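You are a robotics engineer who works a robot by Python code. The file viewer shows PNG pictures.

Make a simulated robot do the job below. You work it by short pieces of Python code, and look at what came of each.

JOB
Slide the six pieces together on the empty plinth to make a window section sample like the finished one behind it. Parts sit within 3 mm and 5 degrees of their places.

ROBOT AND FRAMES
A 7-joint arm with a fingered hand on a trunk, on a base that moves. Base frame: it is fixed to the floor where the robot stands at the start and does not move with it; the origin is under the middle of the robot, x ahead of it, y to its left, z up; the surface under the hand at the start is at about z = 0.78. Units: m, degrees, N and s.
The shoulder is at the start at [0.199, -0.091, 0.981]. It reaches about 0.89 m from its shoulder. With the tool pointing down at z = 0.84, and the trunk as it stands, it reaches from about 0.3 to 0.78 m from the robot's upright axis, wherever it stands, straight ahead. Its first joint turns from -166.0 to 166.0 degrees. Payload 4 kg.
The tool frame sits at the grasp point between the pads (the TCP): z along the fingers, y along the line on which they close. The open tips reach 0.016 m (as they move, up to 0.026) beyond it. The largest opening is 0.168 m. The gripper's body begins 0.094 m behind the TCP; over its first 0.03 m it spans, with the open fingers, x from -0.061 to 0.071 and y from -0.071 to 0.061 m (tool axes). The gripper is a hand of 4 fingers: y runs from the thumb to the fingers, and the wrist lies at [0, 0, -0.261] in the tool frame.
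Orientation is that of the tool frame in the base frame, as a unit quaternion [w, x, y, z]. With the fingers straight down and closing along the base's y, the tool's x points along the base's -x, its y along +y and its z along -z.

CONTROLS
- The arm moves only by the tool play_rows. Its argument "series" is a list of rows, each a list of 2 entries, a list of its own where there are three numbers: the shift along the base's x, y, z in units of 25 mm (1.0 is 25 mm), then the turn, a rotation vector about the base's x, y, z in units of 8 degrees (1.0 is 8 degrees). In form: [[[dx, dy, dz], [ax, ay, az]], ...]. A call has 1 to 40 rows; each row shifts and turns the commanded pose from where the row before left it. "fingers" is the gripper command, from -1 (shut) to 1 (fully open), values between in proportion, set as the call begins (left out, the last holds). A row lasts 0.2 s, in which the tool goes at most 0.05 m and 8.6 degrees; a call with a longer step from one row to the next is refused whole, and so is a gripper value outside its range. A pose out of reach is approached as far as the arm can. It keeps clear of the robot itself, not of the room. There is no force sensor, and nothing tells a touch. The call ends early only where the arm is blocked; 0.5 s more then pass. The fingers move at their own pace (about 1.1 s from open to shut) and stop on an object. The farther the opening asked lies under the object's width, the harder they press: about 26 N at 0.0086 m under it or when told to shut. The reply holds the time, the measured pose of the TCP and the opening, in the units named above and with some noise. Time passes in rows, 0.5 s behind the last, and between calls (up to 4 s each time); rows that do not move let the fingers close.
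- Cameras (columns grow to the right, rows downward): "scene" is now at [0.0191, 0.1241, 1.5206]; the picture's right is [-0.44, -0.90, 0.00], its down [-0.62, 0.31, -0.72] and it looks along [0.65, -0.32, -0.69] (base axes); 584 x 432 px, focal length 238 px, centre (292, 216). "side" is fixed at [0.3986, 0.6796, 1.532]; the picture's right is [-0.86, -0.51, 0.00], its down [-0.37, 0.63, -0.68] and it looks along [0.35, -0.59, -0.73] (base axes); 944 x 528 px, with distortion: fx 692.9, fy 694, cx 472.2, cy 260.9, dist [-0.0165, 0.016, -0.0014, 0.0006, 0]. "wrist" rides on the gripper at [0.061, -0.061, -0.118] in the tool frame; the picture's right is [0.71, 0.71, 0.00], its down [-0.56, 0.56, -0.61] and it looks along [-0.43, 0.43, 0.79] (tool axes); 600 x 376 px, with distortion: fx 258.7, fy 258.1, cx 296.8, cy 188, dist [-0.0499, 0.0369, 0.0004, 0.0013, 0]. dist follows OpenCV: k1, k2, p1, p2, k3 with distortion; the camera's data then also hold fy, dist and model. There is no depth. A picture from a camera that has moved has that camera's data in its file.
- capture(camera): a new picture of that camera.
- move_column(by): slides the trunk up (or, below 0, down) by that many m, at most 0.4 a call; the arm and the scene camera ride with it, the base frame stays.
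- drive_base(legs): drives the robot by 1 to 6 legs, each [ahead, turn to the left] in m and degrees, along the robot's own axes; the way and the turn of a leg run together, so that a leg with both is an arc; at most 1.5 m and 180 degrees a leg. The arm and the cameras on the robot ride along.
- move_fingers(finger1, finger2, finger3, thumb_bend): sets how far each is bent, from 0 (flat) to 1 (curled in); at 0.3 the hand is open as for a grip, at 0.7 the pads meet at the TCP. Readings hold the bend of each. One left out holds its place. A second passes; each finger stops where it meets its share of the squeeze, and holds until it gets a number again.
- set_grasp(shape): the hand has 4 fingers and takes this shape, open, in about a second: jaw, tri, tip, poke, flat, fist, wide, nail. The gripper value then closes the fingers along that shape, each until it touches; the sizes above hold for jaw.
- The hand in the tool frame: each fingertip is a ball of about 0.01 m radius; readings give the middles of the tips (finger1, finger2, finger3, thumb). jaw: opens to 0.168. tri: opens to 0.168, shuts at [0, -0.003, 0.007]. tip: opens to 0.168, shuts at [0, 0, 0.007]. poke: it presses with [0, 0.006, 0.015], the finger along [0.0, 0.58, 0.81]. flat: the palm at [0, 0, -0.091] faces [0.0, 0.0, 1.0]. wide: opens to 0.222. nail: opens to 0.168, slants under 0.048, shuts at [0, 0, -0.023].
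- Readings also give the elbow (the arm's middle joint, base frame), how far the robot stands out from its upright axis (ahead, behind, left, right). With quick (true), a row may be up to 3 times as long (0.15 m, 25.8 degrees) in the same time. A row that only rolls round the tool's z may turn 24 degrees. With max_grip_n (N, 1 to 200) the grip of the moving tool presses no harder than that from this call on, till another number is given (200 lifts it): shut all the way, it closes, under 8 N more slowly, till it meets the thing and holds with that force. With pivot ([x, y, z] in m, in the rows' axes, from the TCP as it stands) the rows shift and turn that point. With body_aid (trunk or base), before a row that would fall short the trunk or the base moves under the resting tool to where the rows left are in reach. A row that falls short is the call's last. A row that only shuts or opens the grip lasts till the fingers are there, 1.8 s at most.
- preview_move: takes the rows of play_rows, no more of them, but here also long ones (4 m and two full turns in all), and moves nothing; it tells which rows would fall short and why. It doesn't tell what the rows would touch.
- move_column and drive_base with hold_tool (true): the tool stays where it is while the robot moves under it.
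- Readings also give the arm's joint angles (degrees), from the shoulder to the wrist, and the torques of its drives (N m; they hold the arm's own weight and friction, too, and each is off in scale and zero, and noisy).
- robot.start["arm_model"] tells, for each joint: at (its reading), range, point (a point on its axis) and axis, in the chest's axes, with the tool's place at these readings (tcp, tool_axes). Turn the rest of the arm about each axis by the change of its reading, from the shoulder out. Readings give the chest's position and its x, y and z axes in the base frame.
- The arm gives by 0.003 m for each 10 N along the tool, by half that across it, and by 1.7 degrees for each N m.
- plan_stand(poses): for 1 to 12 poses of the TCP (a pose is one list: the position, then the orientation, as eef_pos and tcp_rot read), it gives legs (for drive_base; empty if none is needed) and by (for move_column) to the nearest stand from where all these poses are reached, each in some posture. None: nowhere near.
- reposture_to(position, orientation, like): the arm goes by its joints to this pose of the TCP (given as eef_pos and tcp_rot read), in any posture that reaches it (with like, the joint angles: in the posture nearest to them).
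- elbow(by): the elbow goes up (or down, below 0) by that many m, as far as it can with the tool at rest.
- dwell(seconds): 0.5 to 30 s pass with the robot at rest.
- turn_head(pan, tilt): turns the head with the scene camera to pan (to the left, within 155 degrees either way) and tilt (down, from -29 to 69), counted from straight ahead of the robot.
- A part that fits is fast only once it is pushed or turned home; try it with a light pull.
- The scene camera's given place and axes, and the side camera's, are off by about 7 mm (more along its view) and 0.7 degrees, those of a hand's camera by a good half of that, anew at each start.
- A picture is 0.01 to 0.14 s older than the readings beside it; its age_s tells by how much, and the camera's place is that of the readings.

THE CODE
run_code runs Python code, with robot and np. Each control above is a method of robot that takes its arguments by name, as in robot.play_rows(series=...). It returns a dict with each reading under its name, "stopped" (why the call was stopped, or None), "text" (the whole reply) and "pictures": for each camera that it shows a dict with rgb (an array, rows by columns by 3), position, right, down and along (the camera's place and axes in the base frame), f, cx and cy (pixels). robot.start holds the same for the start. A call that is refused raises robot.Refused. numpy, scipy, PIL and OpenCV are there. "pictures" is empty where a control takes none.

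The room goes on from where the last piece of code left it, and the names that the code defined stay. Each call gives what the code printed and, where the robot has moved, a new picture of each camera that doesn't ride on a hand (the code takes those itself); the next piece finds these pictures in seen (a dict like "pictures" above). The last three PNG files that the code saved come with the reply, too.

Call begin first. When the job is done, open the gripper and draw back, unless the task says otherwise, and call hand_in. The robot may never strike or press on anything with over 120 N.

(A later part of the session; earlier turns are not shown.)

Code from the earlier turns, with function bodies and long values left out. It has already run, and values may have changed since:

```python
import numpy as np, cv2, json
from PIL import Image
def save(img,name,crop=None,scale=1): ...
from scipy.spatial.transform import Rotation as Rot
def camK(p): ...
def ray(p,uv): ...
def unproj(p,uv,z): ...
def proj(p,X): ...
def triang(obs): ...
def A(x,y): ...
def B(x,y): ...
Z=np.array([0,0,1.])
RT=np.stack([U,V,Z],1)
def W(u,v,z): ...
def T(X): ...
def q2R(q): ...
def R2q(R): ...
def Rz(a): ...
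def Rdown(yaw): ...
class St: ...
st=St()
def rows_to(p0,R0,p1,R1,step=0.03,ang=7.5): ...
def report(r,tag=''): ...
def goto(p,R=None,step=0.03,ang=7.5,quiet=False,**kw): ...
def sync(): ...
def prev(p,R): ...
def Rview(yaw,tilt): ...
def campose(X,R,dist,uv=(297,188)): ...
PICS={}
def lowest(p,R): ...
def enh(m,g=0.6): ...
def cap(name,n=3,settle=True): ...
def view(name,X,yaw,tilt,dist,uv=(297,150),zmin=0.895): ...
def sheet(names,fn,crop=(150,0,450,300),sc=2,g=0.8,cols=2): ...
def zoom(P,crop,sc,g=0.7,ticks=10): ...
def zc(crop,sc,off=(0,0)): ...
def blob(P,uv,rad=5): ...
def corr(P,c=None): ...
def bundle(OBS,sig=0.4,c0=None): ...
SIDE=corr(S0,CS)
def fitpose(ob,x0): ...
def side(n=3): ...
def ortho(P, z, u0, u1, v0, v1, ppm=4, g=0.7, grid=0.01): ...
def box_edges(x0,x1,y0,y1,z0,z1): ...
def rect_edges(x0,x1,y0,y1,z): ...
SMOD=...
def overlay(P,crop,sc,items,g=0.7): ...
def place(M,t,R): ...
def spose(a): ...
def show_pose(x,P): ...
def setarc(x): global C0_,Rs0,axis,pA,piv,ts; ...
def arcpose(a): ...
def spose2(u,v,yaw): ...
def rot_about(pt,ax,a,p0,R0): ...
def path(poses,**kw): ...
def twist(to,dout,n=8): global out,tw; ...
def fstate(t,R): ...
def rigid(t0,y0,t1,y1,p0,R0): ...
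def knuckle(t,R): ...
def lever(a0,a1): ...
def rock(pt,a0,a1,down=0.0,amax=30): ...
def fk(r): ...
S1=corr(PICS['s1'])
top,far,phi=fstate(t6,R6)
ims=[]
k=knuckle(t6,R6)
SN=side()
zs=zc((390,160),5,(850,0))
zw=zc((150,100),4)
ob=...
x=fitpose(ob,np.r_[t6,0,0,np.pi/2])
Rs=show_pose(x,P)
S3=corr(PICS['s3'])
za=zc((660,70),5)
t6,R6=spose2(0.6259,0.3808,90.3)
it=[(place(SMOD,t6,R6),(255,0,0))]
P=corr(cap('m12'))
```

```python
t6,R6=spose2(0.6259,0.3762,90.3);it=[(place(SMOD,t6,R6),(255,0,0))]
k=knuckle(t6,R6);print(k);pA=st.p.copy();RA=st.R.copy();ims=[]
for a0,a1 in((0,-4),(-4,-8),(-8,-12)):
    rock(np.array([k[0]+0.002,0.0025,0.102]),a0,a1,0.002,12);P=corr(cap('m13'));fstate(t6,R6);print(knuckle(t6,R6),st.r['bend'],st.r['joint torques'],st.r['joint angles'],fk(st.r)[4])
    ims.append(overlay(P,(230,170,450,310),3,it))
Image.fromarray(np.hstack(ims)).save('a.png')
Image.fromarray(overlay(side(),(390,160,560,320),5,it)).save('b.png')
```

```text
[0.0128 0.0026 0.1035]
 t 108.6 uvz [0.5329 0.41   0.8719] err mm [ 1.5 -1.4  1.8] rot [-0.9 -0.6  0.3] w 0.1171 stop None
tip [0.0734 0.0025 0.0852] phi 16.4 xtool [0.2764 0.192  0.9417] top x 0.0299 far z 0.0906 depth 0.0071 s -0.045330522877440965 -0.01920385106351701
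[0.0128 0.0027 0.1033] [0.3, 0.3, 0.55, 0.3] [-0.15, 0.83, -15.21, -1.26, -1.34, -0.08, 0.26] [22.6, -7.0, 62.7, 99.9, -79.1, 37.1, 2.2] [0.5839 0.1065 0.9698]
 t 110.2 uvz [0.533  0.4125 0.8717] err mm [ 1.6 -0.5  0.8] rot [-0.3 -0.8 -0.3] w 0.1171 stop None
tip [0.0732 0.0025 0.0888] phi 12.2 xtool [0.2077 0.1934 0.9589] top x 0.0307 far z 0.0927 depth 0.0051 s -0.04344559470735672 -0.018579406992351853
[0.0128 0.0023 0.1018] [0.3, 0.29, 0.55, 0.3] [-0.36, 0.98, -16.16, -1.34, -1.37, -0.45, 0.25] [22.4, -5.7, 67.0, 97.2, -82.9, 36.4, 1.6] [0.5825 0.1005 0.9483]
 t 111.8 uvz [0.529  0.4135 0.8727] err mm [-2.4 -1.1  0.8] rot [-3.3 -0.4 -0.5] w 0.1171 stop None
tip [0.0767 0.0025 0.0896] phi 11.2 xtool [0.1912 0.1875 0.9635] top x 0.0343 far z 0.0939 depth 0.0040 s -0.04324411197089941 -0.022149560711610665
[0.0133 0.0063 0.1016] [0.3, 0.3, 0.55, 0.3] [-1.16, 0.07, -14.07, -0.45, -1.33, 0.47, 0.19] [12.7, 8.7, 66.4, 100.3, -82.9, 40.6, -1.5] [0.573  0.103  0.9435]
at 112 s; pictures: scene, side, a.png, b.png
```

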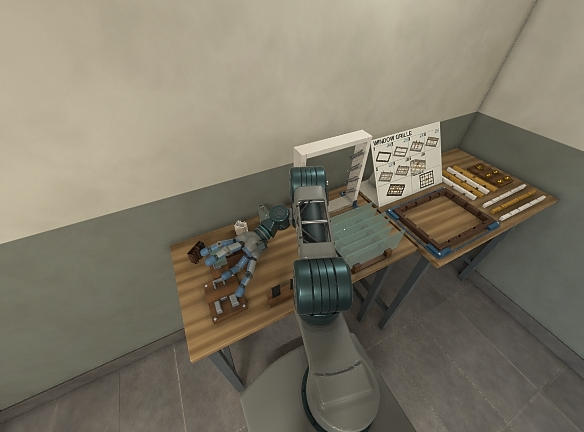

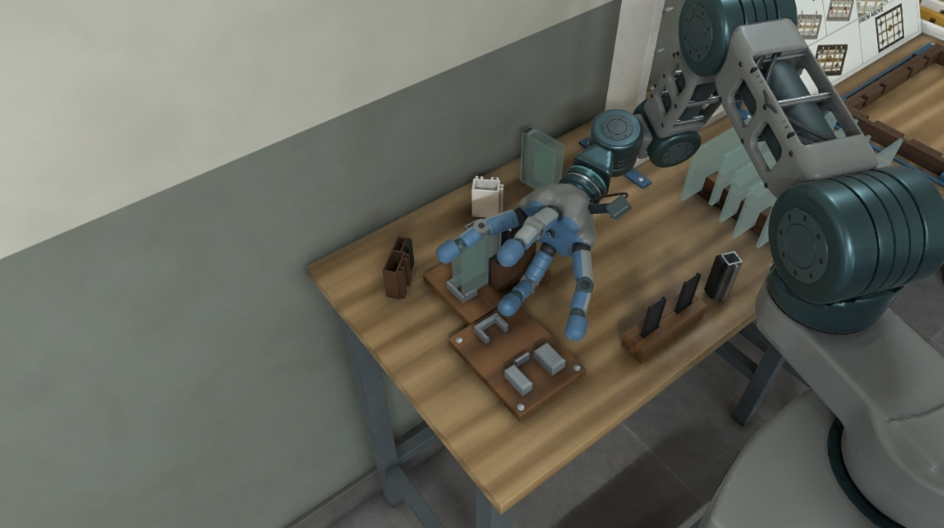

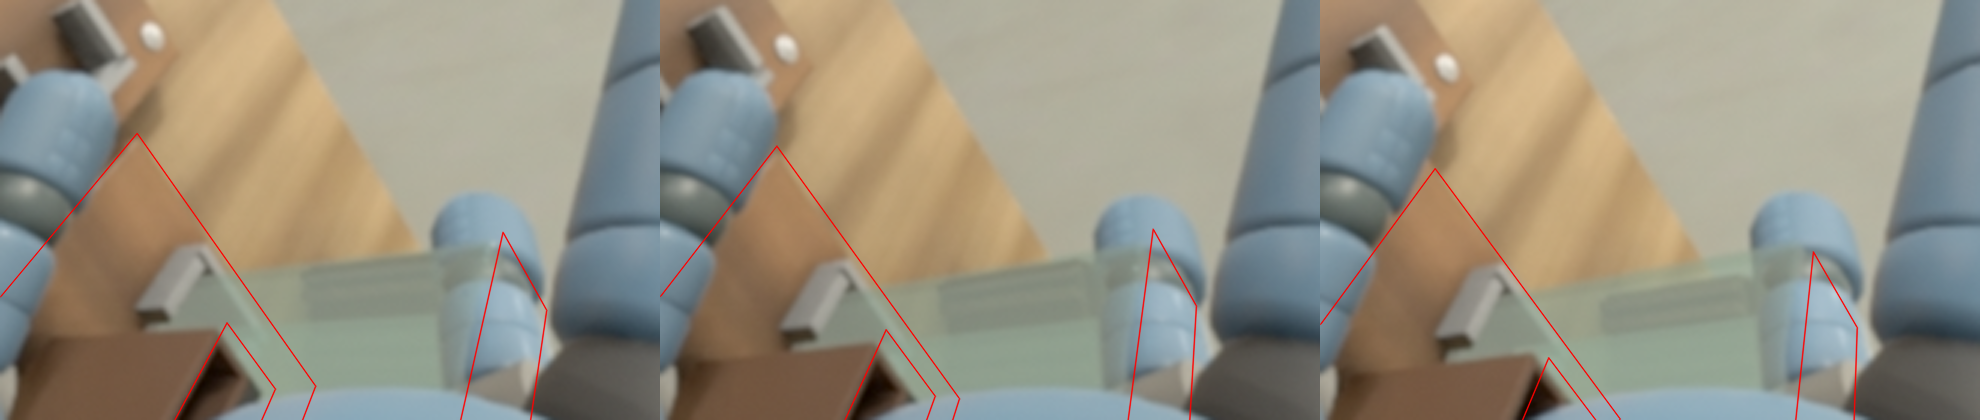

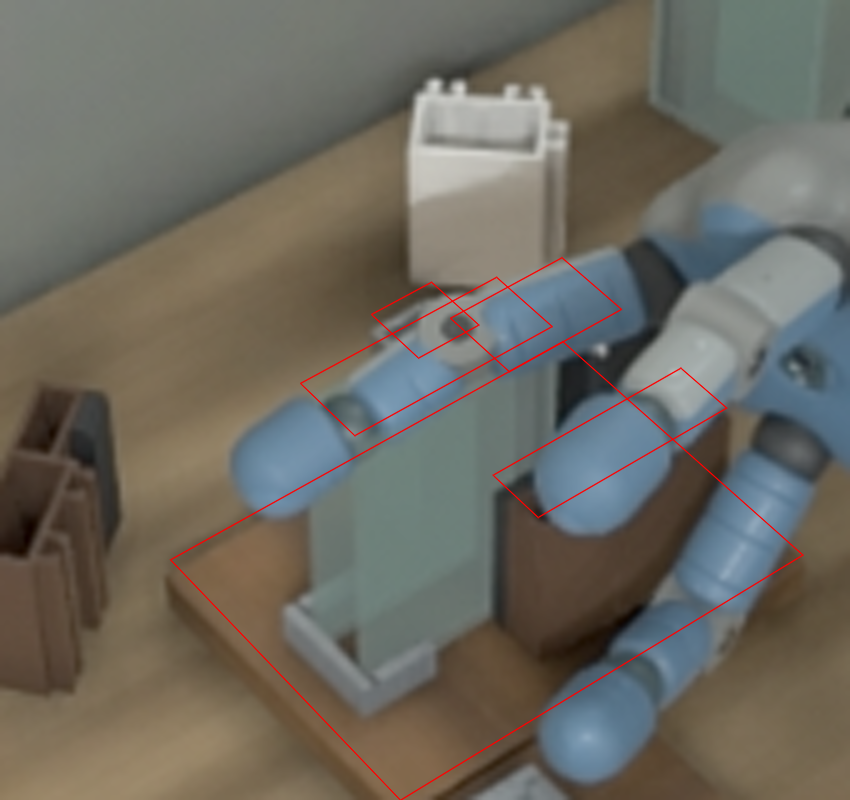

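```python
k=knuckle(t6,R6)
p,R=rot_about(RT@(t6+R6@np.array([0.015,0.0025,0.102])),RT@R6[:,1],4,st.p,st.R);goto(p+Z*0.001,R,ang=1)
pA=st.p.copy();RA=st.R.copy();t7,R7=spose2(0.622,0.352,72.3)
path([rigid(t6,90.3,t6+(t7-t6)*g,90.3-18*g,pA,RA) for g in np.linspace(0,1,16)[1:]])
t6,R6=t7,R7;it=[(place(SMOD,t6,R6),(255,0,0))]
P=corr(cap('m14'));fstate(t6,R6);print(knuckle(t6,R6),st.r['bend'],st.r['joint torques'],st.r['joint angles'],fk(st.r)[4])
ims=[overlay(P,(230,170,450,310),3,it)];sd=[overlay(side(),(390,160,560,320),5,it)]
for i in range(4):
    goto(st.p+Z*0.002,step=0.001,quiet=True);P=corr(cap('m15'));report(st.r);print(knuckle(t6,R6),st.r['bend'],st.r['joint torques'])
    if i in(1,3): ims.append(overlay(P,(230,170,450,310),3,it))
sd.append(overlay(side(),(390,160,560,320),5,it))
Image.fromarray(np.hstack(ims)).save('a.png');Image.fromarray(np.hstack(sd)).save('b.png')
```

```text
t 113.6 uvz [0.5288 0.4129 0.8709] err mm [-2.6 -0.1 -0.4] rot [-2.3 -0.9 -0.1] w 0.1171 stop None
 t 117.1 uvz [0.5387 0.4166 0.8717] err mm [-4.8  0.5  0.4] rot [-2.7 -0.2  0.5] w 0.1171 stop None
tip [0.0796 0.0025 0.0877] phi 14.3 xtool [0.2425 0.2006 0.9492] top x 0.0392 far z 0.0940 depth 0.0039 s -0.04166011684407211 -0.02538940982858033
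[0.0142 0.0086 0.1029] [0.3, 0.31, 0.55, 0.3] [1.22, 1.98, -12.8, -0.62, -0.55, -0.12, 0.56] [14.0, 11.6, 56.8, 122.6, -71.4, 25.1, -14.3] [0.5069 0.1037 0.9716]
 t 119.0 uvz [0.5402 0.4177 0.8734] err mm [-3.3  1.5  0.1] rot [-2.7  0.3  0.2] w 0.1171 stop None
[0.0152 0.0074 0.104 ] [0.3, 0.31, 0.55, 0.3] [0.65, 0.77, -13.39, -0.34, -1.47, 0.03, 0.25]
 t 120.5 uvz [0.539  0.4167 0.8736] err mm [-4.5  0.6 -1.7] rot [-2.4  1.  -0.1] w 0.1171 stop None
[0.0135 0.0081 0.103 ] [0.3, 0.31, 0.55, 0.3] [-0.49, 0.93, -14.6, -0.46, -2.64, 0.17, -0.03]
 t 121.7 uvz [0.5389 0.4167 0.8767] err mm [-4.6  0.6 -0.6] rot [-2.4  1.1 -0.2] w 0.1171 stop None
[0.0133 0.0082 0.106 ] [0.3, 0.3, 0.55, 0.3] [-0.69, 0.44, -14.9, -0.44, -2.95, 0.19, -0.2]
 t 123.0 uvz [0.5393 0.4151 0.8784] err mm [-4.2 -1.  -0.9] rot [-2.4  1.1 -0.2] w 0.1171 stop None
[0.0119 0.0073 0.1077] [0.3, 0.3, 0.55, 0.3] [-0.57, 0.48, -15.14, -0.26, -2.98, 0.2, -0.2]
at 123 s; pictures: scene, side, a.png, b.png
```

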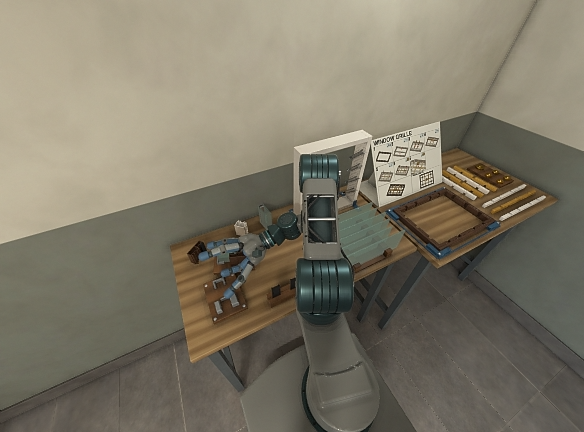

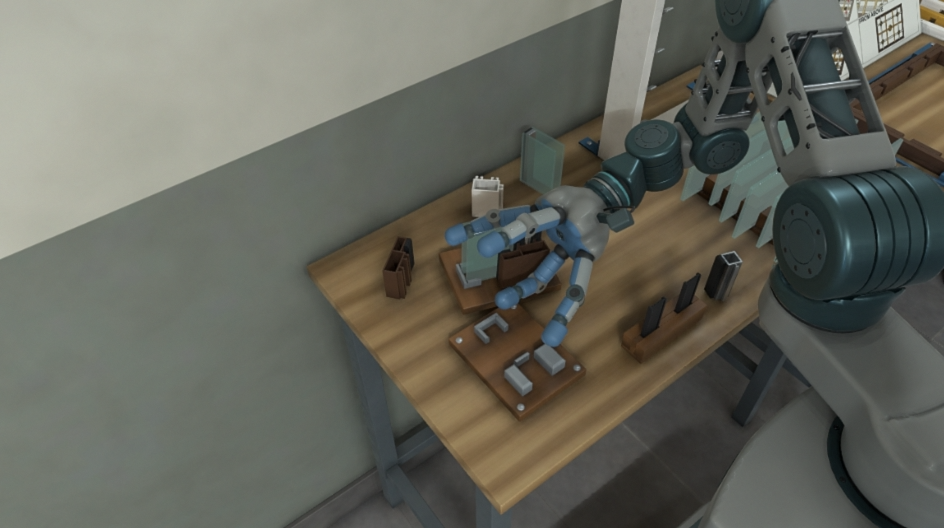

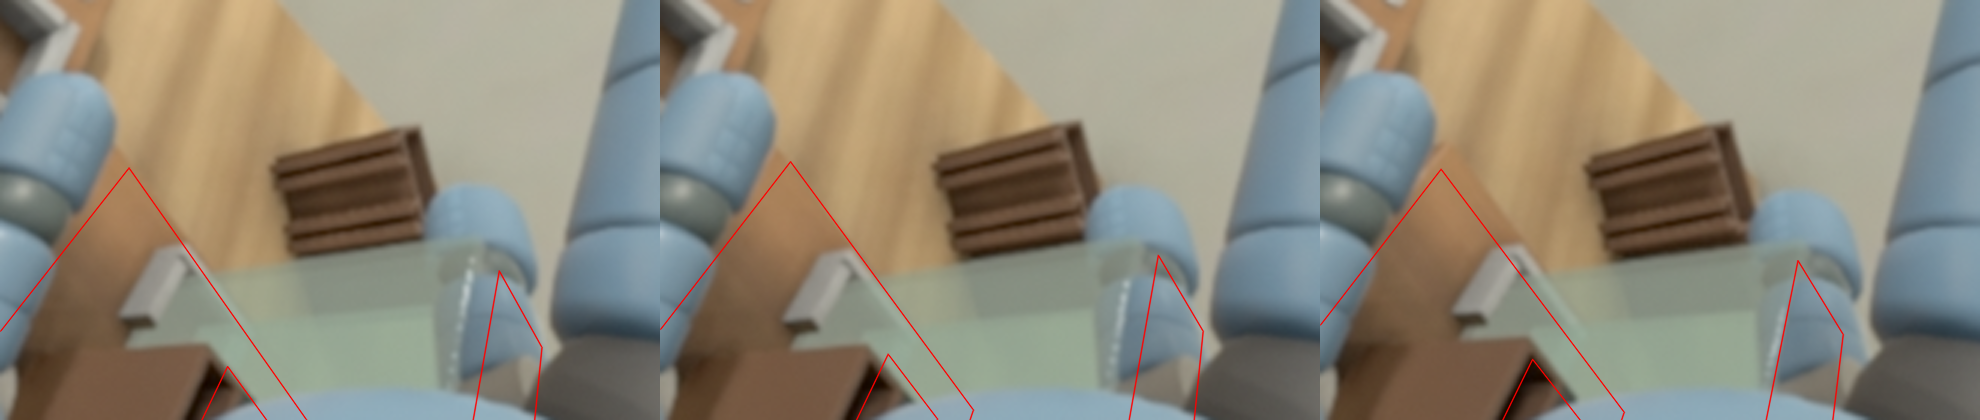

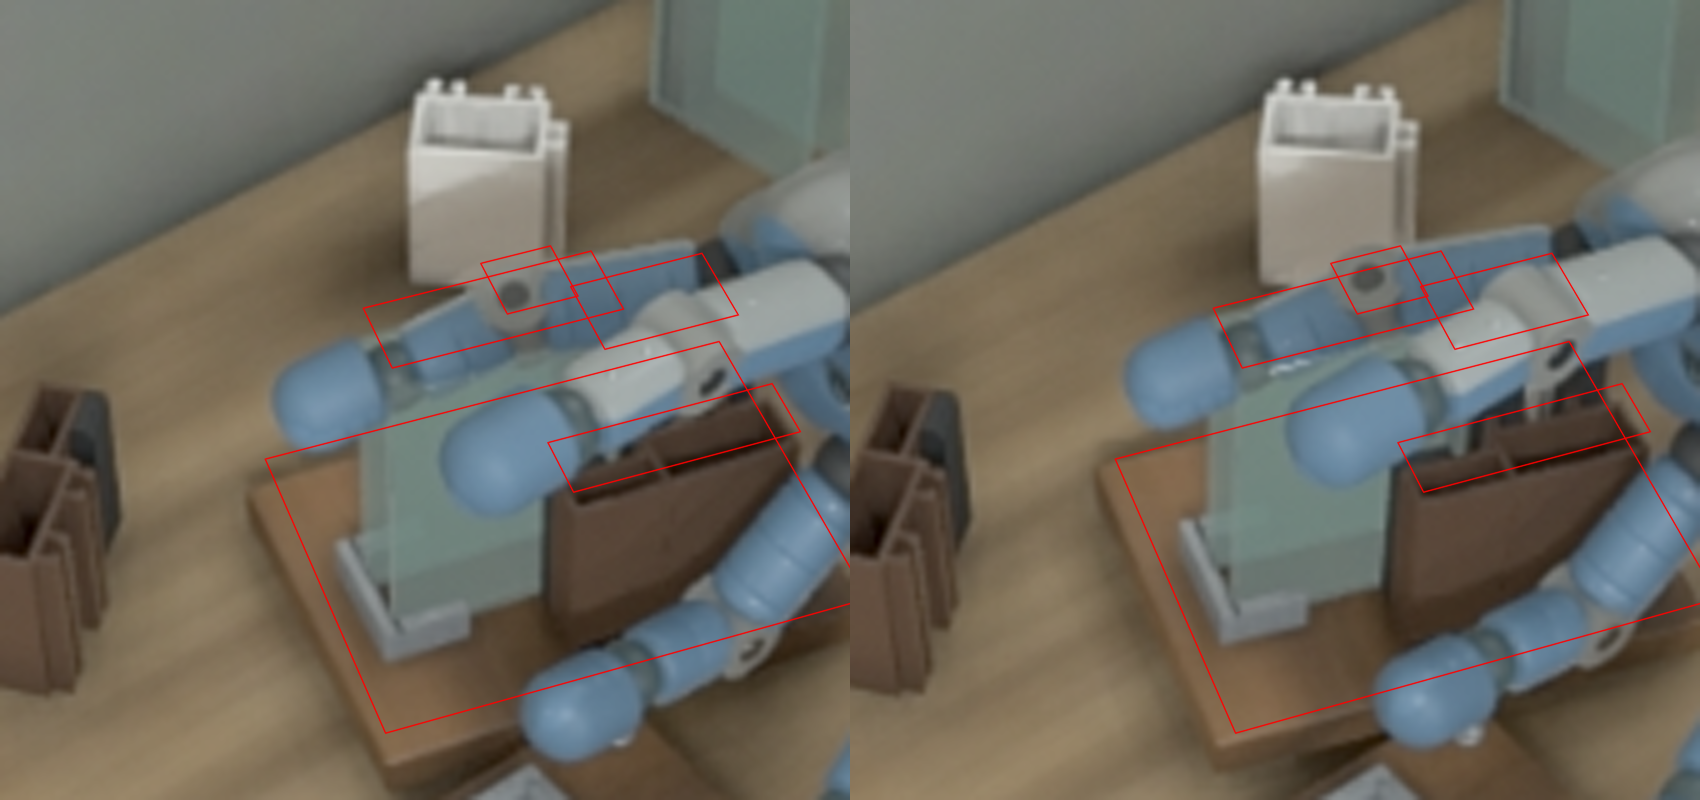

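```python
sync()
goto(st.p+W(0.010,0.018,0),step=0.002)
t6,R6=spose2(0.6275,0.371,72.3);it=[(place(SMOD,t6,R6),(255,0,0))]
ims=[]
for i,dz in enumerate((0.005,0.002,0.002,0.002,0.002)):
    goto(st.p-Z*dz,step=0.001,quiet=True);P=corr(cap('m16'));report(st.r);print(knuckle(t6,R6),st.r['bend'],st.r['joint torques'])
    if i in(0,2,4): ims.append(overlay(P,(230,170,450,310),3,it))
    if st.r['joint torques'][6]>1.3: break
fstate(t6,R6)
Image.fromarray(np.hstack(ims)).save('a.png')
```

```text
t 125.7 uvz [0.5498 0.4362 0.8772] err mm [ 0.6  3.1 -1.2] rot [-0. -0.  0.] w 0.1171 stop None
 t 127.5 uvz [0.5505 0.4345 0.8737] err mm [1.2 1.3 0.3] rot [-0.2 -0.2  0.3] w 0.1171 stop None
[0.0144 0.002  0.1035] [0.3, 0.3, 0.55, 0.3] [0.5, 1.01, -14.66, -0.68, -2.26, 0.1, 0.01]
 t 128.8 uvz [0.5507 0.4358 0.8719] err mm [1.4 2.7 0.5] rot [-0.6 -0.8  0.2] w 0.1171 stop None
[0.0157 0.0025 0.1027] [0.3, 0.3, 0.55, 0.3] [-0.23, 0.76, -13.58, -0.62, -1.54, 0.11, 0.22]
 t 130.0 uvz [0.5506 0.4348 0.8717] err mm [1.3 1.7 2.3] rot [-0.5 -1.1  0.2] w 0.1171 stop None
[0.0148 0.0024 0.103 ] [0.3, 0.3, 0.55, 0.3] [-0.31, 1.05, -12.65, -0.54, -0.87, 0.09, 0.36]
 t 131.3 uvz [0.5509 0.4352 0.8704] err mm [1.6 2.  3. ] rot [-0.7 -1.9  0.2] w 0.1171 stop None
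[0.0151 0.0025 0.1029] [0.3, 0.29, 0.55, 0.3] [-0.26, 0.65, -11.52, -0.12, 0.28, 0.08, 0.68]
 t 132.5 uvz [0.5503 0.4352 0.8693] err mm [1.  2.1 3.9] rot [-0.8 -2.2  0.5] w 0.1171 stop None
[0.0154 0.0032 0.1023] [0.3, 0.29, 0.55, 0.3] [0.51, 1.16, -10.58, -0.43, 0.89, 0.23, 0.86]
tip [0.0764 0.0025 0.0869] phi 14.6 xtool [0.2463 0.216  0.9448] top x 0.0336 far z 0.0924 depth 0.0054 s -0.04417727342947459 -0.022069594750879662
at 133 s; pictures: scene, side, a.png
```

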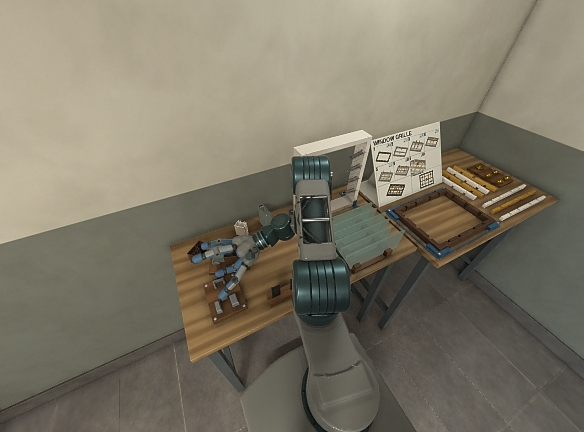

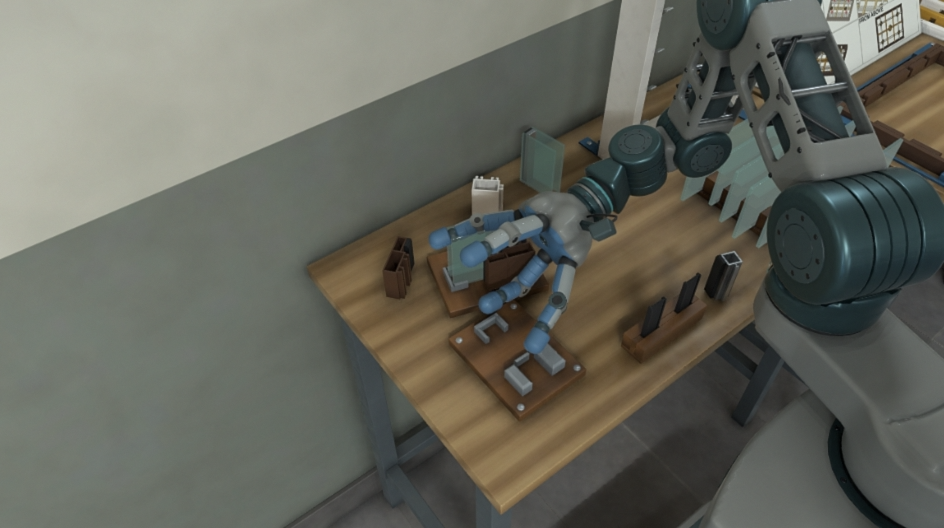

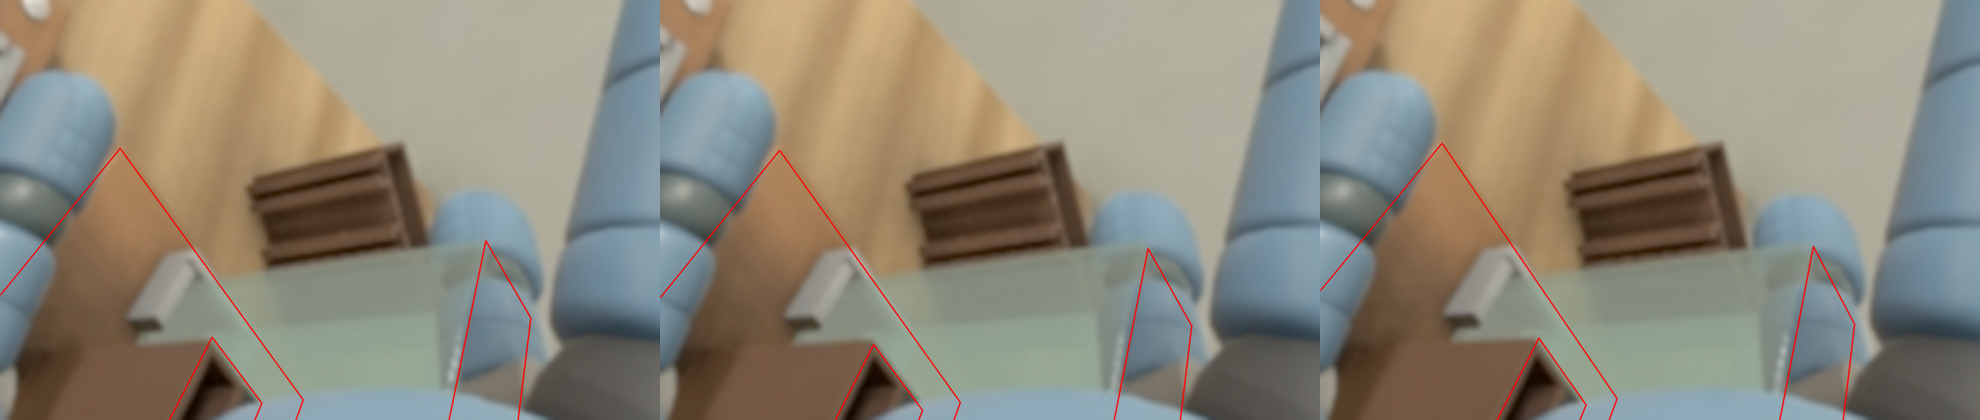

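```python
k=knuckle(t6,R6);pA=st.p.copy();RA=st.R.copy();ims=[]
for a0,a1 in((0,-4),(-4,-8),(-8,-12)):
    rock(np.array([k[0]-0.003,0.0025,0.100]),a0,a1,0.0,12);P=corr(cap('m17'));fstate(t6,R6);print(knuckle(t6,R6),st.r['bend'],st.r['joint torques'],st.r['joint angles'],fk(st.r)[4])
    ims.append(overlay(P,(230,170,450,310),3,it))
    if st.r['joint angles'][4]<-80: break
Image.fromarray(np.hstack(ims)).save('a.png')
Image.fromarray(overlay(side(),(390,160,560,320),5,it)).save('b.png')
```

```text
t 133.7 uvz [0.5505 0.4365 0.871 ] err mm [0.6 1.6 3.9] rot [-1.6 -1.8  0.2] w 0.1171 stop None
tip [0.0776 0.0025 0.0904] phi 11.8 xtool [0.2    0.2147 0.956 ] top x 0.0414 far z 0.0952 depth 0.0028 s -0.03691339421874073 -0.023041667002358678
[0.015  0.0035 0.1029] [0.3, 0.3, 0.55, 0.3] [-1.01, 0.19, -10.67, 0.14, 0.03, 0.29, 0.52] [11.9, 11.4, 60.2, 119.9, -74.0, 22.1, -14.6] [0.5169 0.1187 0.9576]
 t 135.3 uvz [0.551  0.4378 0.8726] err mm [0.6 1.2 3.7] rot [-2.6 -1.9 -0.3] w 0.1171 stop None
tip [0.0769 0.0025 0.0943] phi 8.5 xtool [0.1446 0.2189 0.965 ] top x 0.0524 far z 0.0976 depth 0.0004 s -0.02471594857350692 -0.02211325067482135
[0.0145 0.0033 0.1035] [0.3, 0.3, 0.55, 0.3] [-1.25, 0.88, -10.14, -0.51, -0.02, -0.06, 0.57] [12.2, 11.6, 63.5, 118.1, -76.7, 22.1, -16.4] [0.5154 0.1159 0.9426]
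 t 136.9 uvz [0.5507 0.4378 0.8763] err mm [-0.2 -0.4  5.5] rot [-2.4 -2.2 -0.5] w 0.1171 stop None
tip [0.075  0.0025 0.1017] phi 4.4 xtool [0.0739 0.2241 0.9718] top x 0.1230 far z 0.1032 depth -0.0052 s 0.048164994437351595 -0.020066177244310417
[0.0129 0.004  0.1054] [0.3, 0.29, 0.55, 0.3] [-2.33, -0.31, -8.85, -0.22, 1.74, -0.28, 0.92] [12.4, 11.9, 67.6, 115.6, -80.1, 22.4, -18.0] [0.5135 0.1126 0.9244]
at 138 s; pictures: scene, side, a.png, b.png
```

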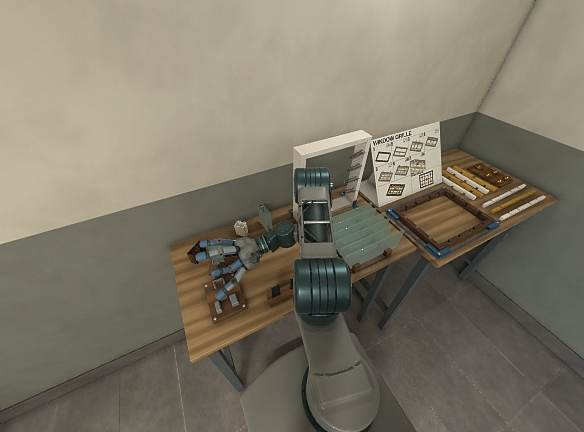

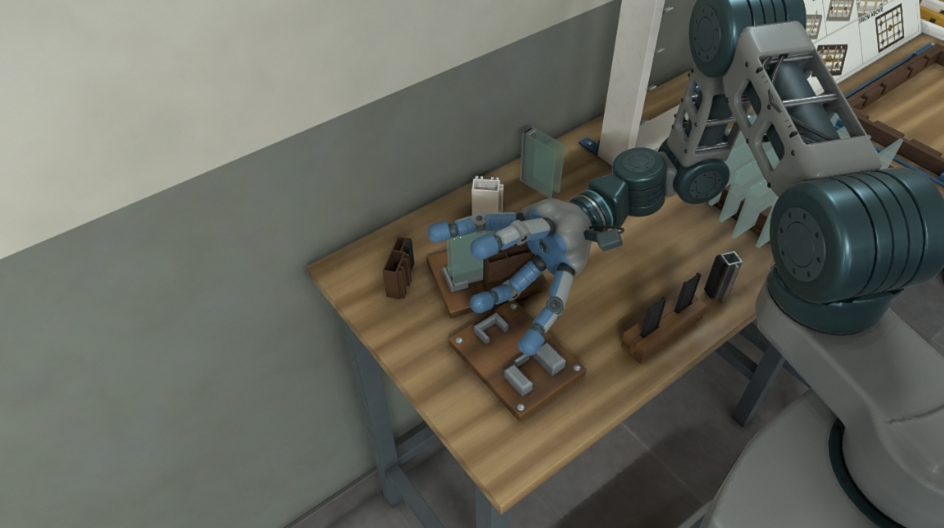

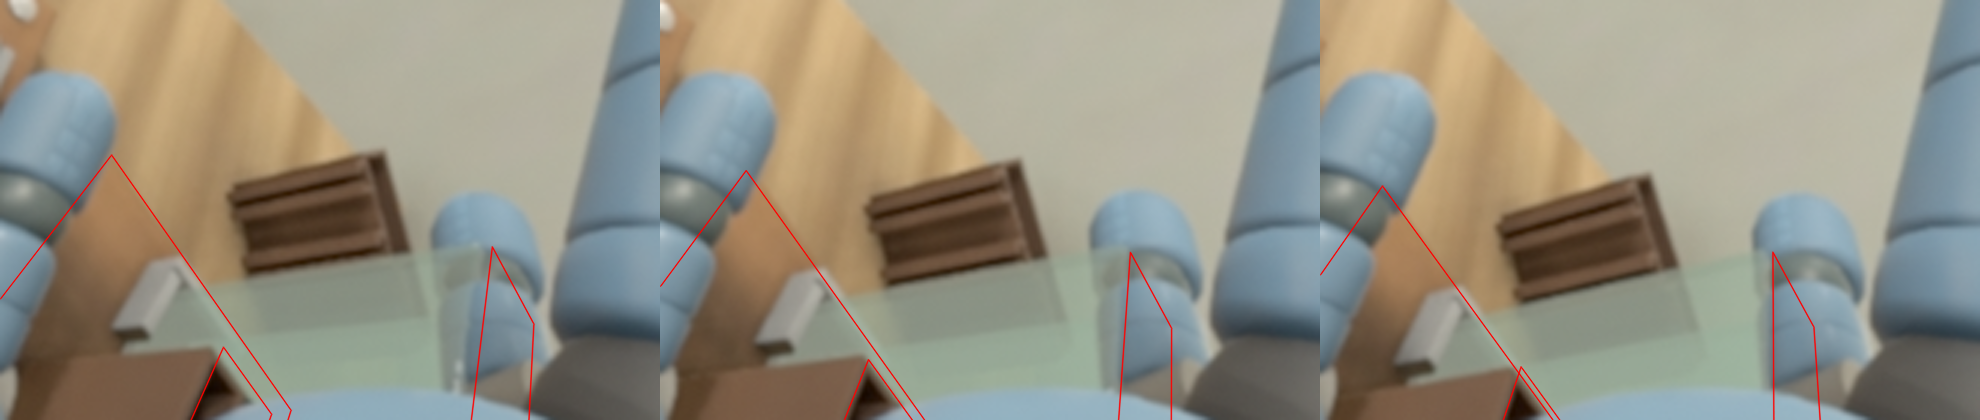

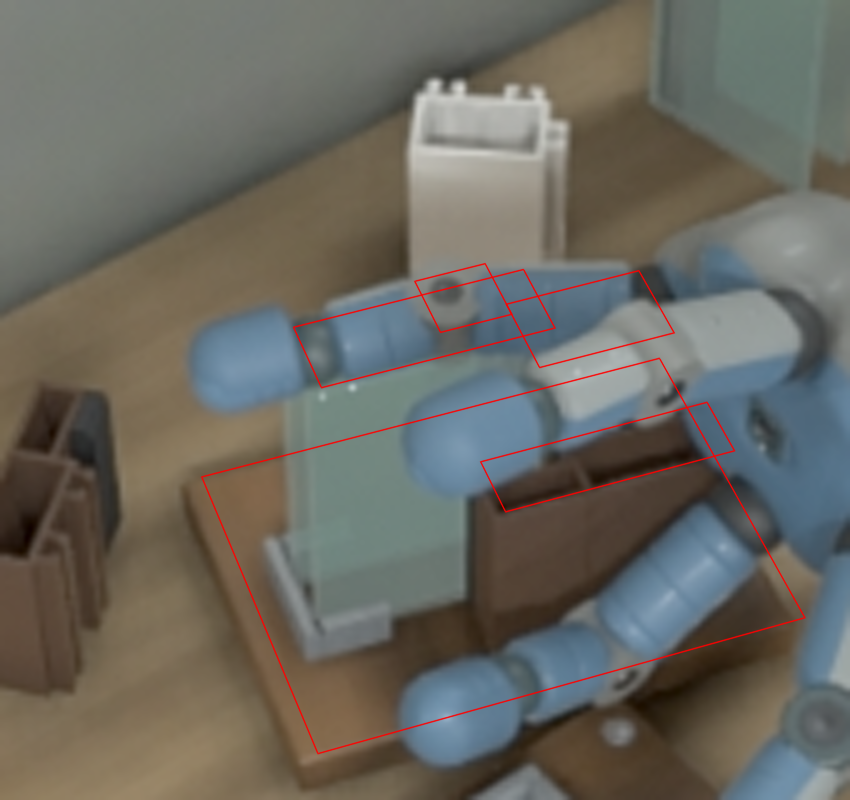

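```python
goto(st.p+Z*0.010,step=0.002);ims=[overlay(corr(cap('m18')),(230,170,450,310),3,it)];print(st.r['joint torques'],knuckle(t6,R6))
goto(st.p+Z*0.008,step=0.002);ims.append(overlay(corr(cap('m18')),(230,170,450,310),3,it));print(st.r['joint torques'],knuckle(t6,R6))
Image.fromarray(np.hstack(ims)).save('a.png')
```

```text
t 139.0 uvz [0.5516 0.44   0.8815] err mm [0.7 1.8 0.7] rot [-0.8 -0.5 -0.3] w 0.1171 stop None
[-1.09, 0.41, -14.09, -0.07, -1.85, 0.07, 0.08] [0.0149 0.0026 0.1073]
 t 140.9 uvz [0.5515 0.4398 0.8889] err mm [0.6 1.6 0.1] rot [-0.1 -0.4 -0.1] w 0.1171 stop None
[-0.66, 0.46, -14.79, -0.11, -2.24, 0.13, 0.06] [0.015  0.0028 0.1134]
at 141 s; pictures: scene, side, a.png
```

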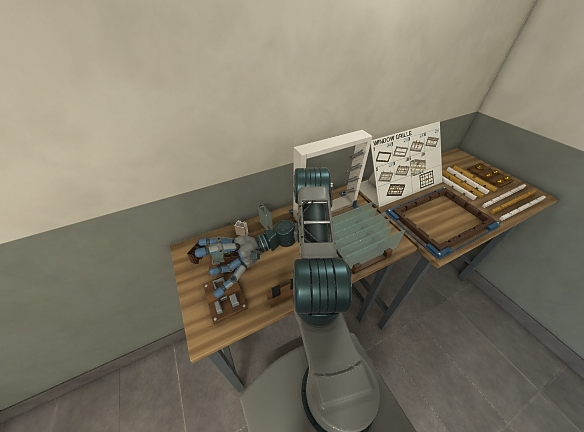

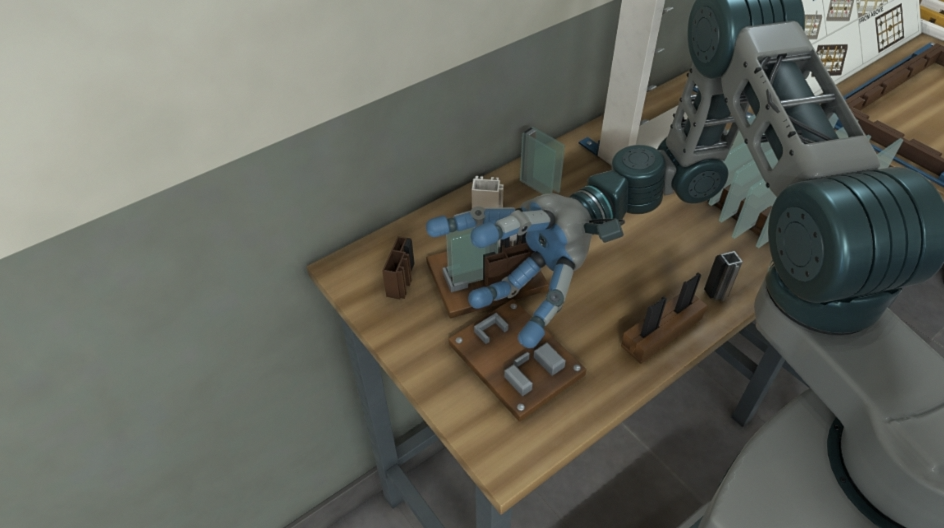

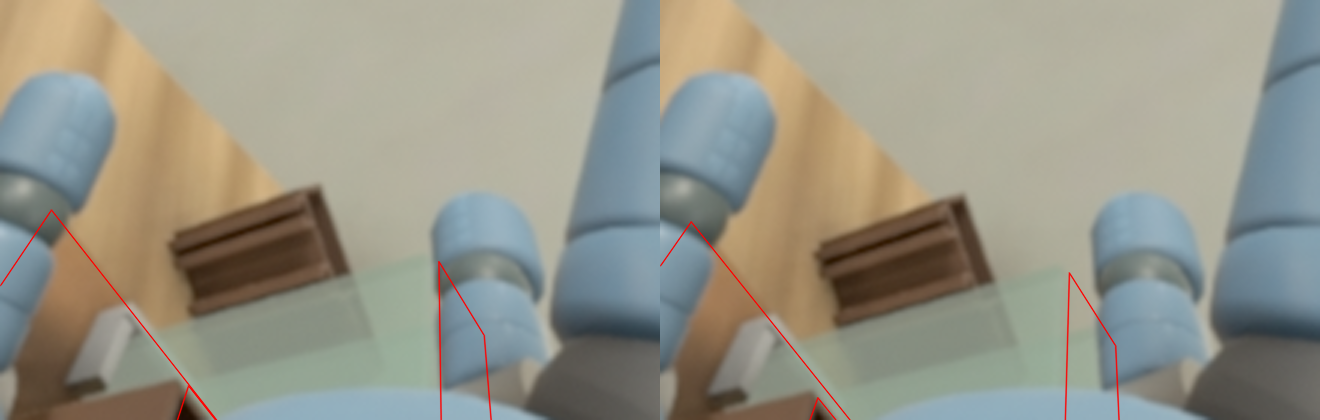

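```python
# world boxes in the table frame: centre(u,v), half sizes, yaw, top z
WORLD={'table':(0.58,0.0,0.225,0.575,0,0.781),'wall':(1.31,0.2,0.5,2,0,3.0),'frame':(0.70,-0.09,0.035,0.15,0,1.25),'rack':(0.475,-0.08,0.095,0.125,0,0.895),
'plinth':(0.489,0.4327,0.0725,0.055,0,0.812),'holder':(0.412,0.24,0.022,0.065,0,0.87),'bead':(0.41,0.122,0.02,0.02,0,0.858),'brown':(0.695,0.48,0.036,0.016,-50,0.84),'white':(0.737,0.293,0.026,0.02,50,0.84),'glass':(0.735,0.165,0.036,0.016,0,0.88),
'sample':(0.6265,0.373,0.0725,0.055,73,0.892)}
def hand_spheres(tips):
    S=[([0,0,-0.125],0.068),([0.061,-0.061,-0.128],0.025),([0,0,-0.19],0.045),([0,0,-0.261],0.062)]
    for t,dirv in zip(np.array(tips),([1,0,0],[0,1,0],[-1,0,0],[0,-1,0])):
        e=np.array(dirv,float);b=np.array([0.038,-0.104]);tt=np.array([t@e,t[2]]);d=np.linalg.norm(tt-b);l1,l2=0.0655,0.062
        d=min(d,l1+l2-1e-4);a=(l1**2-l2**2+d*d)/(2*d);h=np.sqrt(max(l1**2-a*a,0));n=(tt-b)/np.linalg.norm(tt-b)
        k=b+n*a+np.array([n[1],-n[0]])*h
        for p,q in((b,k),(k,tt)):
            for f in np.linspace(0,1,5)[1:]:
                w=p+(q-p)*f;S.append((e*w[0]+[0,0,w[1]],0.0115))
    return np.array([s_[0] for s_ in S],float),np.array([s_[1] for s_ in S])
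def clearance(p,R,tips=None,skip=()):
    C,rad=hand_spheres(st.r['fingertips'] if tips is None else tips);X=T(p+C@R.T);out={}
    for n,(u,v,a,b,yw,top) in WORLD.items():
        if n in skip: continue
        q=(X-[u,v,0])@Rz(yw);d=np.stack([np.abs(q[:,0])-a,np.abs(q[:,1])-b,q[:,2]-top],1)
        out[n]=(np.linalg.norm(np.maximum(d,0),axis=1)+np.minimum(d.max(1),0)-rad).min()
    return out
def pathclear(p1,R1,skip=(),tips=None):
    rv=Rot.from_matrix(R1@st.R.T).as_rotvec();n=int(max(np.linalg.norm(p1-st.p)/0.005,np.linalg.norm(rv)/0.04,1))+1;best=(9,'')
    for f in np.linspace(0,1,n+1)[1:]:
        c=clearance(st.p+(p1-st.p)*f,Rot.from_rotvec(rv*f).as_matrix()@st.R,tips,skip);k=min(c,key=c.get);best=min(best,(c[k],k))
    return best
def go(p,R=None,skip=(),margin=0.012,check=True,**kw):
    if R is None:R=st.R
    c=pathclear(np.array(p),R,skip)
    if c[0]<margin: raise RuntimeError('too near %s %.4f'%(c[1],c[0]))
    if check:
        tx=prev(p,R)
        if not tx.startswith('every row is in reach'): raise RuntimeError(tx)
    return goto(p,R,**kw)
p,R=rot_about(RT@(t6+R6@np.array([0.07,0.0025,0.113])),RT@R6[:,1],15,st.p,st.R)
go(p+Z*0.03,R,skip=('sample',),step=0.005,ang=2)
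go(st.p+Z*0.06,skip=('sample',),step=0.01)
print(clearance(st.p,st.R))
go(W(0.55,0.38,1.02),Rdown(-60),step=0.02,ang=5)
st.r=robot.set_grasp(shape='tip');print(st.r['text'])
```

```text
Traceback (most recent call last):
  File "code40", line 37, in <module>
    go(p+Z*0.03,R,skip=('sample',),step=0.005,ang=2)
    ~~^^^^^^^^^^^^^^^^^^^^^^^^^^^^^^^^^^^^^^^^^^^^^^
  File "code40", line 31, in go
    if c[0]<margin: raise RuntimeError('too near %s %.4f'%(c[1],c[0]))
                    ^^^^^^^^^^^^^^^^^^^^^^^^^^^^^^^^^^^^^^^^^^^^^^^^^^
RuntimeError: too near plinth 0.0061
at 141 s; pictures: none, as the robot has not moved
```

```python
print(clearance(st.p,st.R))
go(st.p+Z*0.04,skip=('sample',),step=0.005,margin=0.0)
p,R=rot_about(st.p,RT@R6[:,1],15,st.p,st.R)
go(p+Z*0.05,R,skip=('sample',),step=0.008,ang=3)
print(clearance(st.p,st.R))
go(W(0.55,0.40,1.03),Rdown(-60),step=0.02,ang=5)
st.r=robot.set_grasp(shape='tip');print(st.r['text'])
```

```text
{'table': np.float64(0.03068966558962367), 'wall': np.float64(0.1549953488366), 'frame': np.float64(0.10544260873410549), 'rack': np.float64(0.07261432370440352), 'plinth': np.float64(-0.0003103344103763568), 'holder': np.float64(0.0511374309329668), 'bead': np.float64(0.07201703582460206), 'brown': np.float64(0.06616832899908112), 'white': np.float64(0.10173032357523795), 'glass': np.float64(0.0939928703091977), 'sample': np.float64(-0.056923274321953383)}
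Traceback (most recent call last):
  File "code41", line 3, in <module>
    go(st.p+Z*0.04,skip=('sample',),step=0.005,margin=0.0)
    ~~^^^^^^^^^^^^^^^^^^^^^^^^^^^^^^^^^^^^^^^^^^^^^^^^^^^^
  File "code40", line 34, in go
    if not tx.startswith('every row is in reach'): raise RuntimeError(tx)
                                                   ^^^^^^^^^^^^^^^^^^^^^^
RuntimeError: would fall short: row 1 (row 1: joint 5 at its end (1 is at the shoulder); short by 0.005 m and 0.0 degrees; no clear posture reaches the last pose from here; it does with the base 0.1 m ahead and 0.0 to the left; it does with the tool turned by [11.0, -6.0, -9.0] degrees about the base axes; with body_aid the robot looks for a place from which the rows are in reach)
fingertips at the last pose, as now bent (base frame): [[0.67, 0.217, 1.02], [0.766, 0.167, 0.944], [0.685, 0.197, 0.888], [0.595, 0.238, 0.913]]
at 141 s; pictures: scene, side
```

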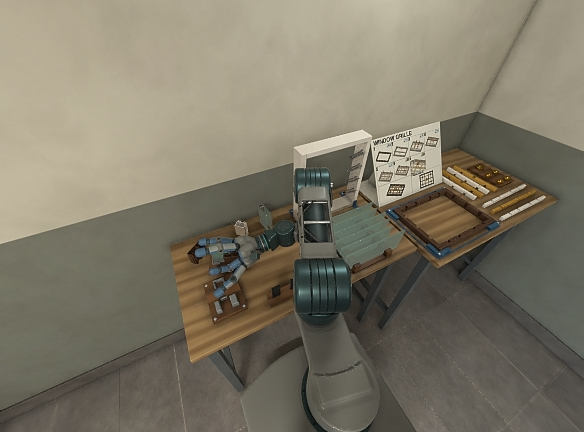

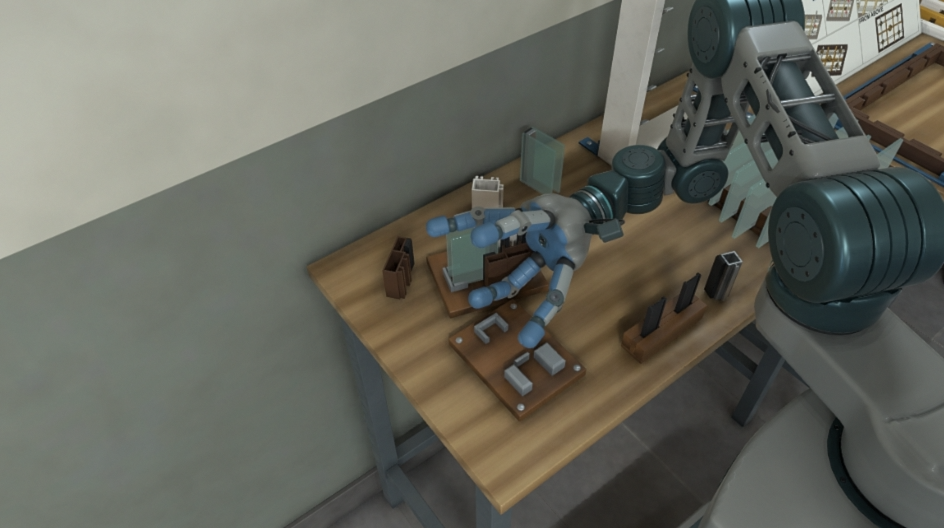

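```python
p,R=rot_about(RT@(t6+R6@np.array([0.075,0.0025,0.11])),RT@R6[:,1],12,st.p,st.R)
go(p+Z*0.025,R,skip=('sample',),step=0.005,ang=2,margin=0.0)
p,R=rot_about(st.p,RT@R6[:,1],15,st.p,st.R)
go(p+Z*0.06,R,skip=('sample',),step=0.008,ang=3)
print(clearance(st.p,st.R))
go(W(0.55,0.40,1.03),Rdown(-60),step=0.02,ang=5)
st.r=robot.set_grasp(shape='tip');print(st.r['text'])
```

```text
t 143.4 uvz [0.5499 0.439  0.9211] err mm [-0.3  3.  -0.1] rot [-0.1 -0.3  0.3] w 0.1171 stop None
 t 146.1 uvz [0.5524 0.4372 0.9802] err mm [ 2.2  1.2 -1. ] rot [ 0.1 -0.4  0.1] w 0.1171 stop None
{'table': np.float64(0.15080014342347775), 'wall': np.float64(0.15493068772694224), 'frame': np.float64(0.12465567636417532), 'rack': np.float64(0.2153164872016844), 'plinth': np.float64(0.11980014342347774), 'holder': np.float64(0.13885403060521867), 'bead': np.float64(0.22445377095471075), 'brown': np.float64(0.13373905926538462), 'white': np.float64(0.18692154505059494), 'glass': np.float64(0.19750663788807082), 'sample': np.float64(0.04244172296718439)}
 t 149.2 uvz [0.5495 0.4    1.0302] err mm [-0.5 -0.   0.2] rot [ 0.2 -0.2  0.8] w 0.1171 stop None
t: 150.1
eef_pos: [0.6607, 0.1604, 1.03]
tcp_rot: [0.002, 0.654, 0.756, 0.0]
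grip_width: 0.1673
shape: tip
bend: [0.07, 0.3, 0.12, 0.3]
fingertips: [[0.1221, 0.0, -0.0112], [-0.0002, 0.0935, 0.0064], [-0.1151, 0.0009, -0.0051], [-0.0003, -0.0929, 0.0071]]
joint angles: [-9.3, -11.7, -3.5, 107.4, 0.4, 75.8, -10.5]
joint torques: [-0.57, 0.59, -9.08, -4.81, -0.09, 0.0, 0.03]
elbow: [0.3745, 0.1727, 1.3257]
trunk travel left (down, up): [-0.546, 0.044]
robot x, y, heading: [0.1351, 0.2287, -22.9]
stands out: [0.606, 0.262, 0.267, 0.267]
chest position: [0.1372, 0.2329, 1.0598]
chest axes: [[0.9214, -0.3886, 0.0], [0.3886, 0.9214, -0.0001], [0.0001, 0.0001, 1.0]]
head pan, tilt: [-26.2, 43.8]
at 150 s; pictures: scene, side
```

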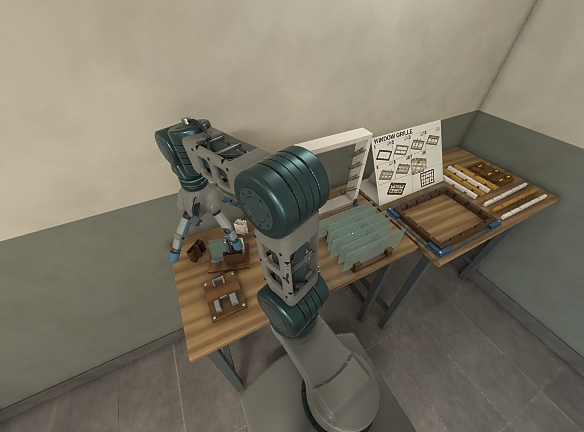

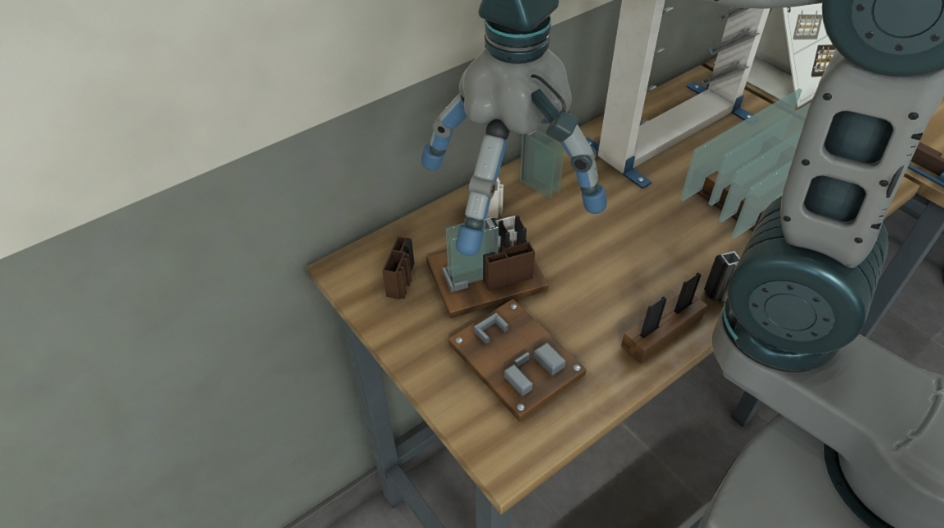

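```python
def gv(w): return float(np.clip(w/0.168*2-1,-1,1))
t6,R6=spose2(0.6265,0.373,73)
G=RT@(t6+R6@np.array([0.002,0.0025,0.097]))
go(G+Z*0.05,Rdown(-107),step=0.02,ang=6,fingers=gv(0.07))
P=corr(cap('m20'));print(st.r['text'])
Image.fromarray(overlay(P,(130,0,470,330),3,[(place(SMOD,t6,R6),(255,0,0))])).save('a.png')
```

```text
t 152.2 uvz [0.6269 0.3762 0.9415] err mm [2.3 0.6 1.1] rot [-0.3  0.1  0.2] w 0.0698 stop None
t: 152.8
eef_pos: [0.723, 0.1091, 0.9414]
tcp_rot: [0.001, 0.903, 0.43, -0.003]
grip_width: 0.0698
shape: tip
bend: [0.04, 0.53, 0.04, 0.53]
fingertips: [[0.1251, 0.0009, -0.0134], [0.0002, 0.0449, 0.0077], [-0.1253, 0.0, -0.0129], [-0.0003, -0.0455, 0.0072]]
joint angles: [-12.1, -0.2, 15.2, 102.8, 0.5, 62.1, 28.1]
joint torques: [-0.55, 0.62, -13.83, -4.58, -0.11, -0.02, -0.01]
elbow: [0.4582, 0.1603, 1.3069]
trunk travel left (down, up): [-0.546, 0.044]
robot x, y, heading: [0.1351, 0.2287, -22.9]
stands out: [0.673, 0.262, 0.267, 0.267]
chest position: [0.1372, 0.2329, 1.0598]
chest axes: [[0.9214, -0.3886, -0.0001], [0.3886, 0.9214, -0.0001], [0.0001, 0.0001, 1.0]]
head pan, tilt: [-26.2, 43.8]
at 153 s; pictures: scene, side, a.png
```

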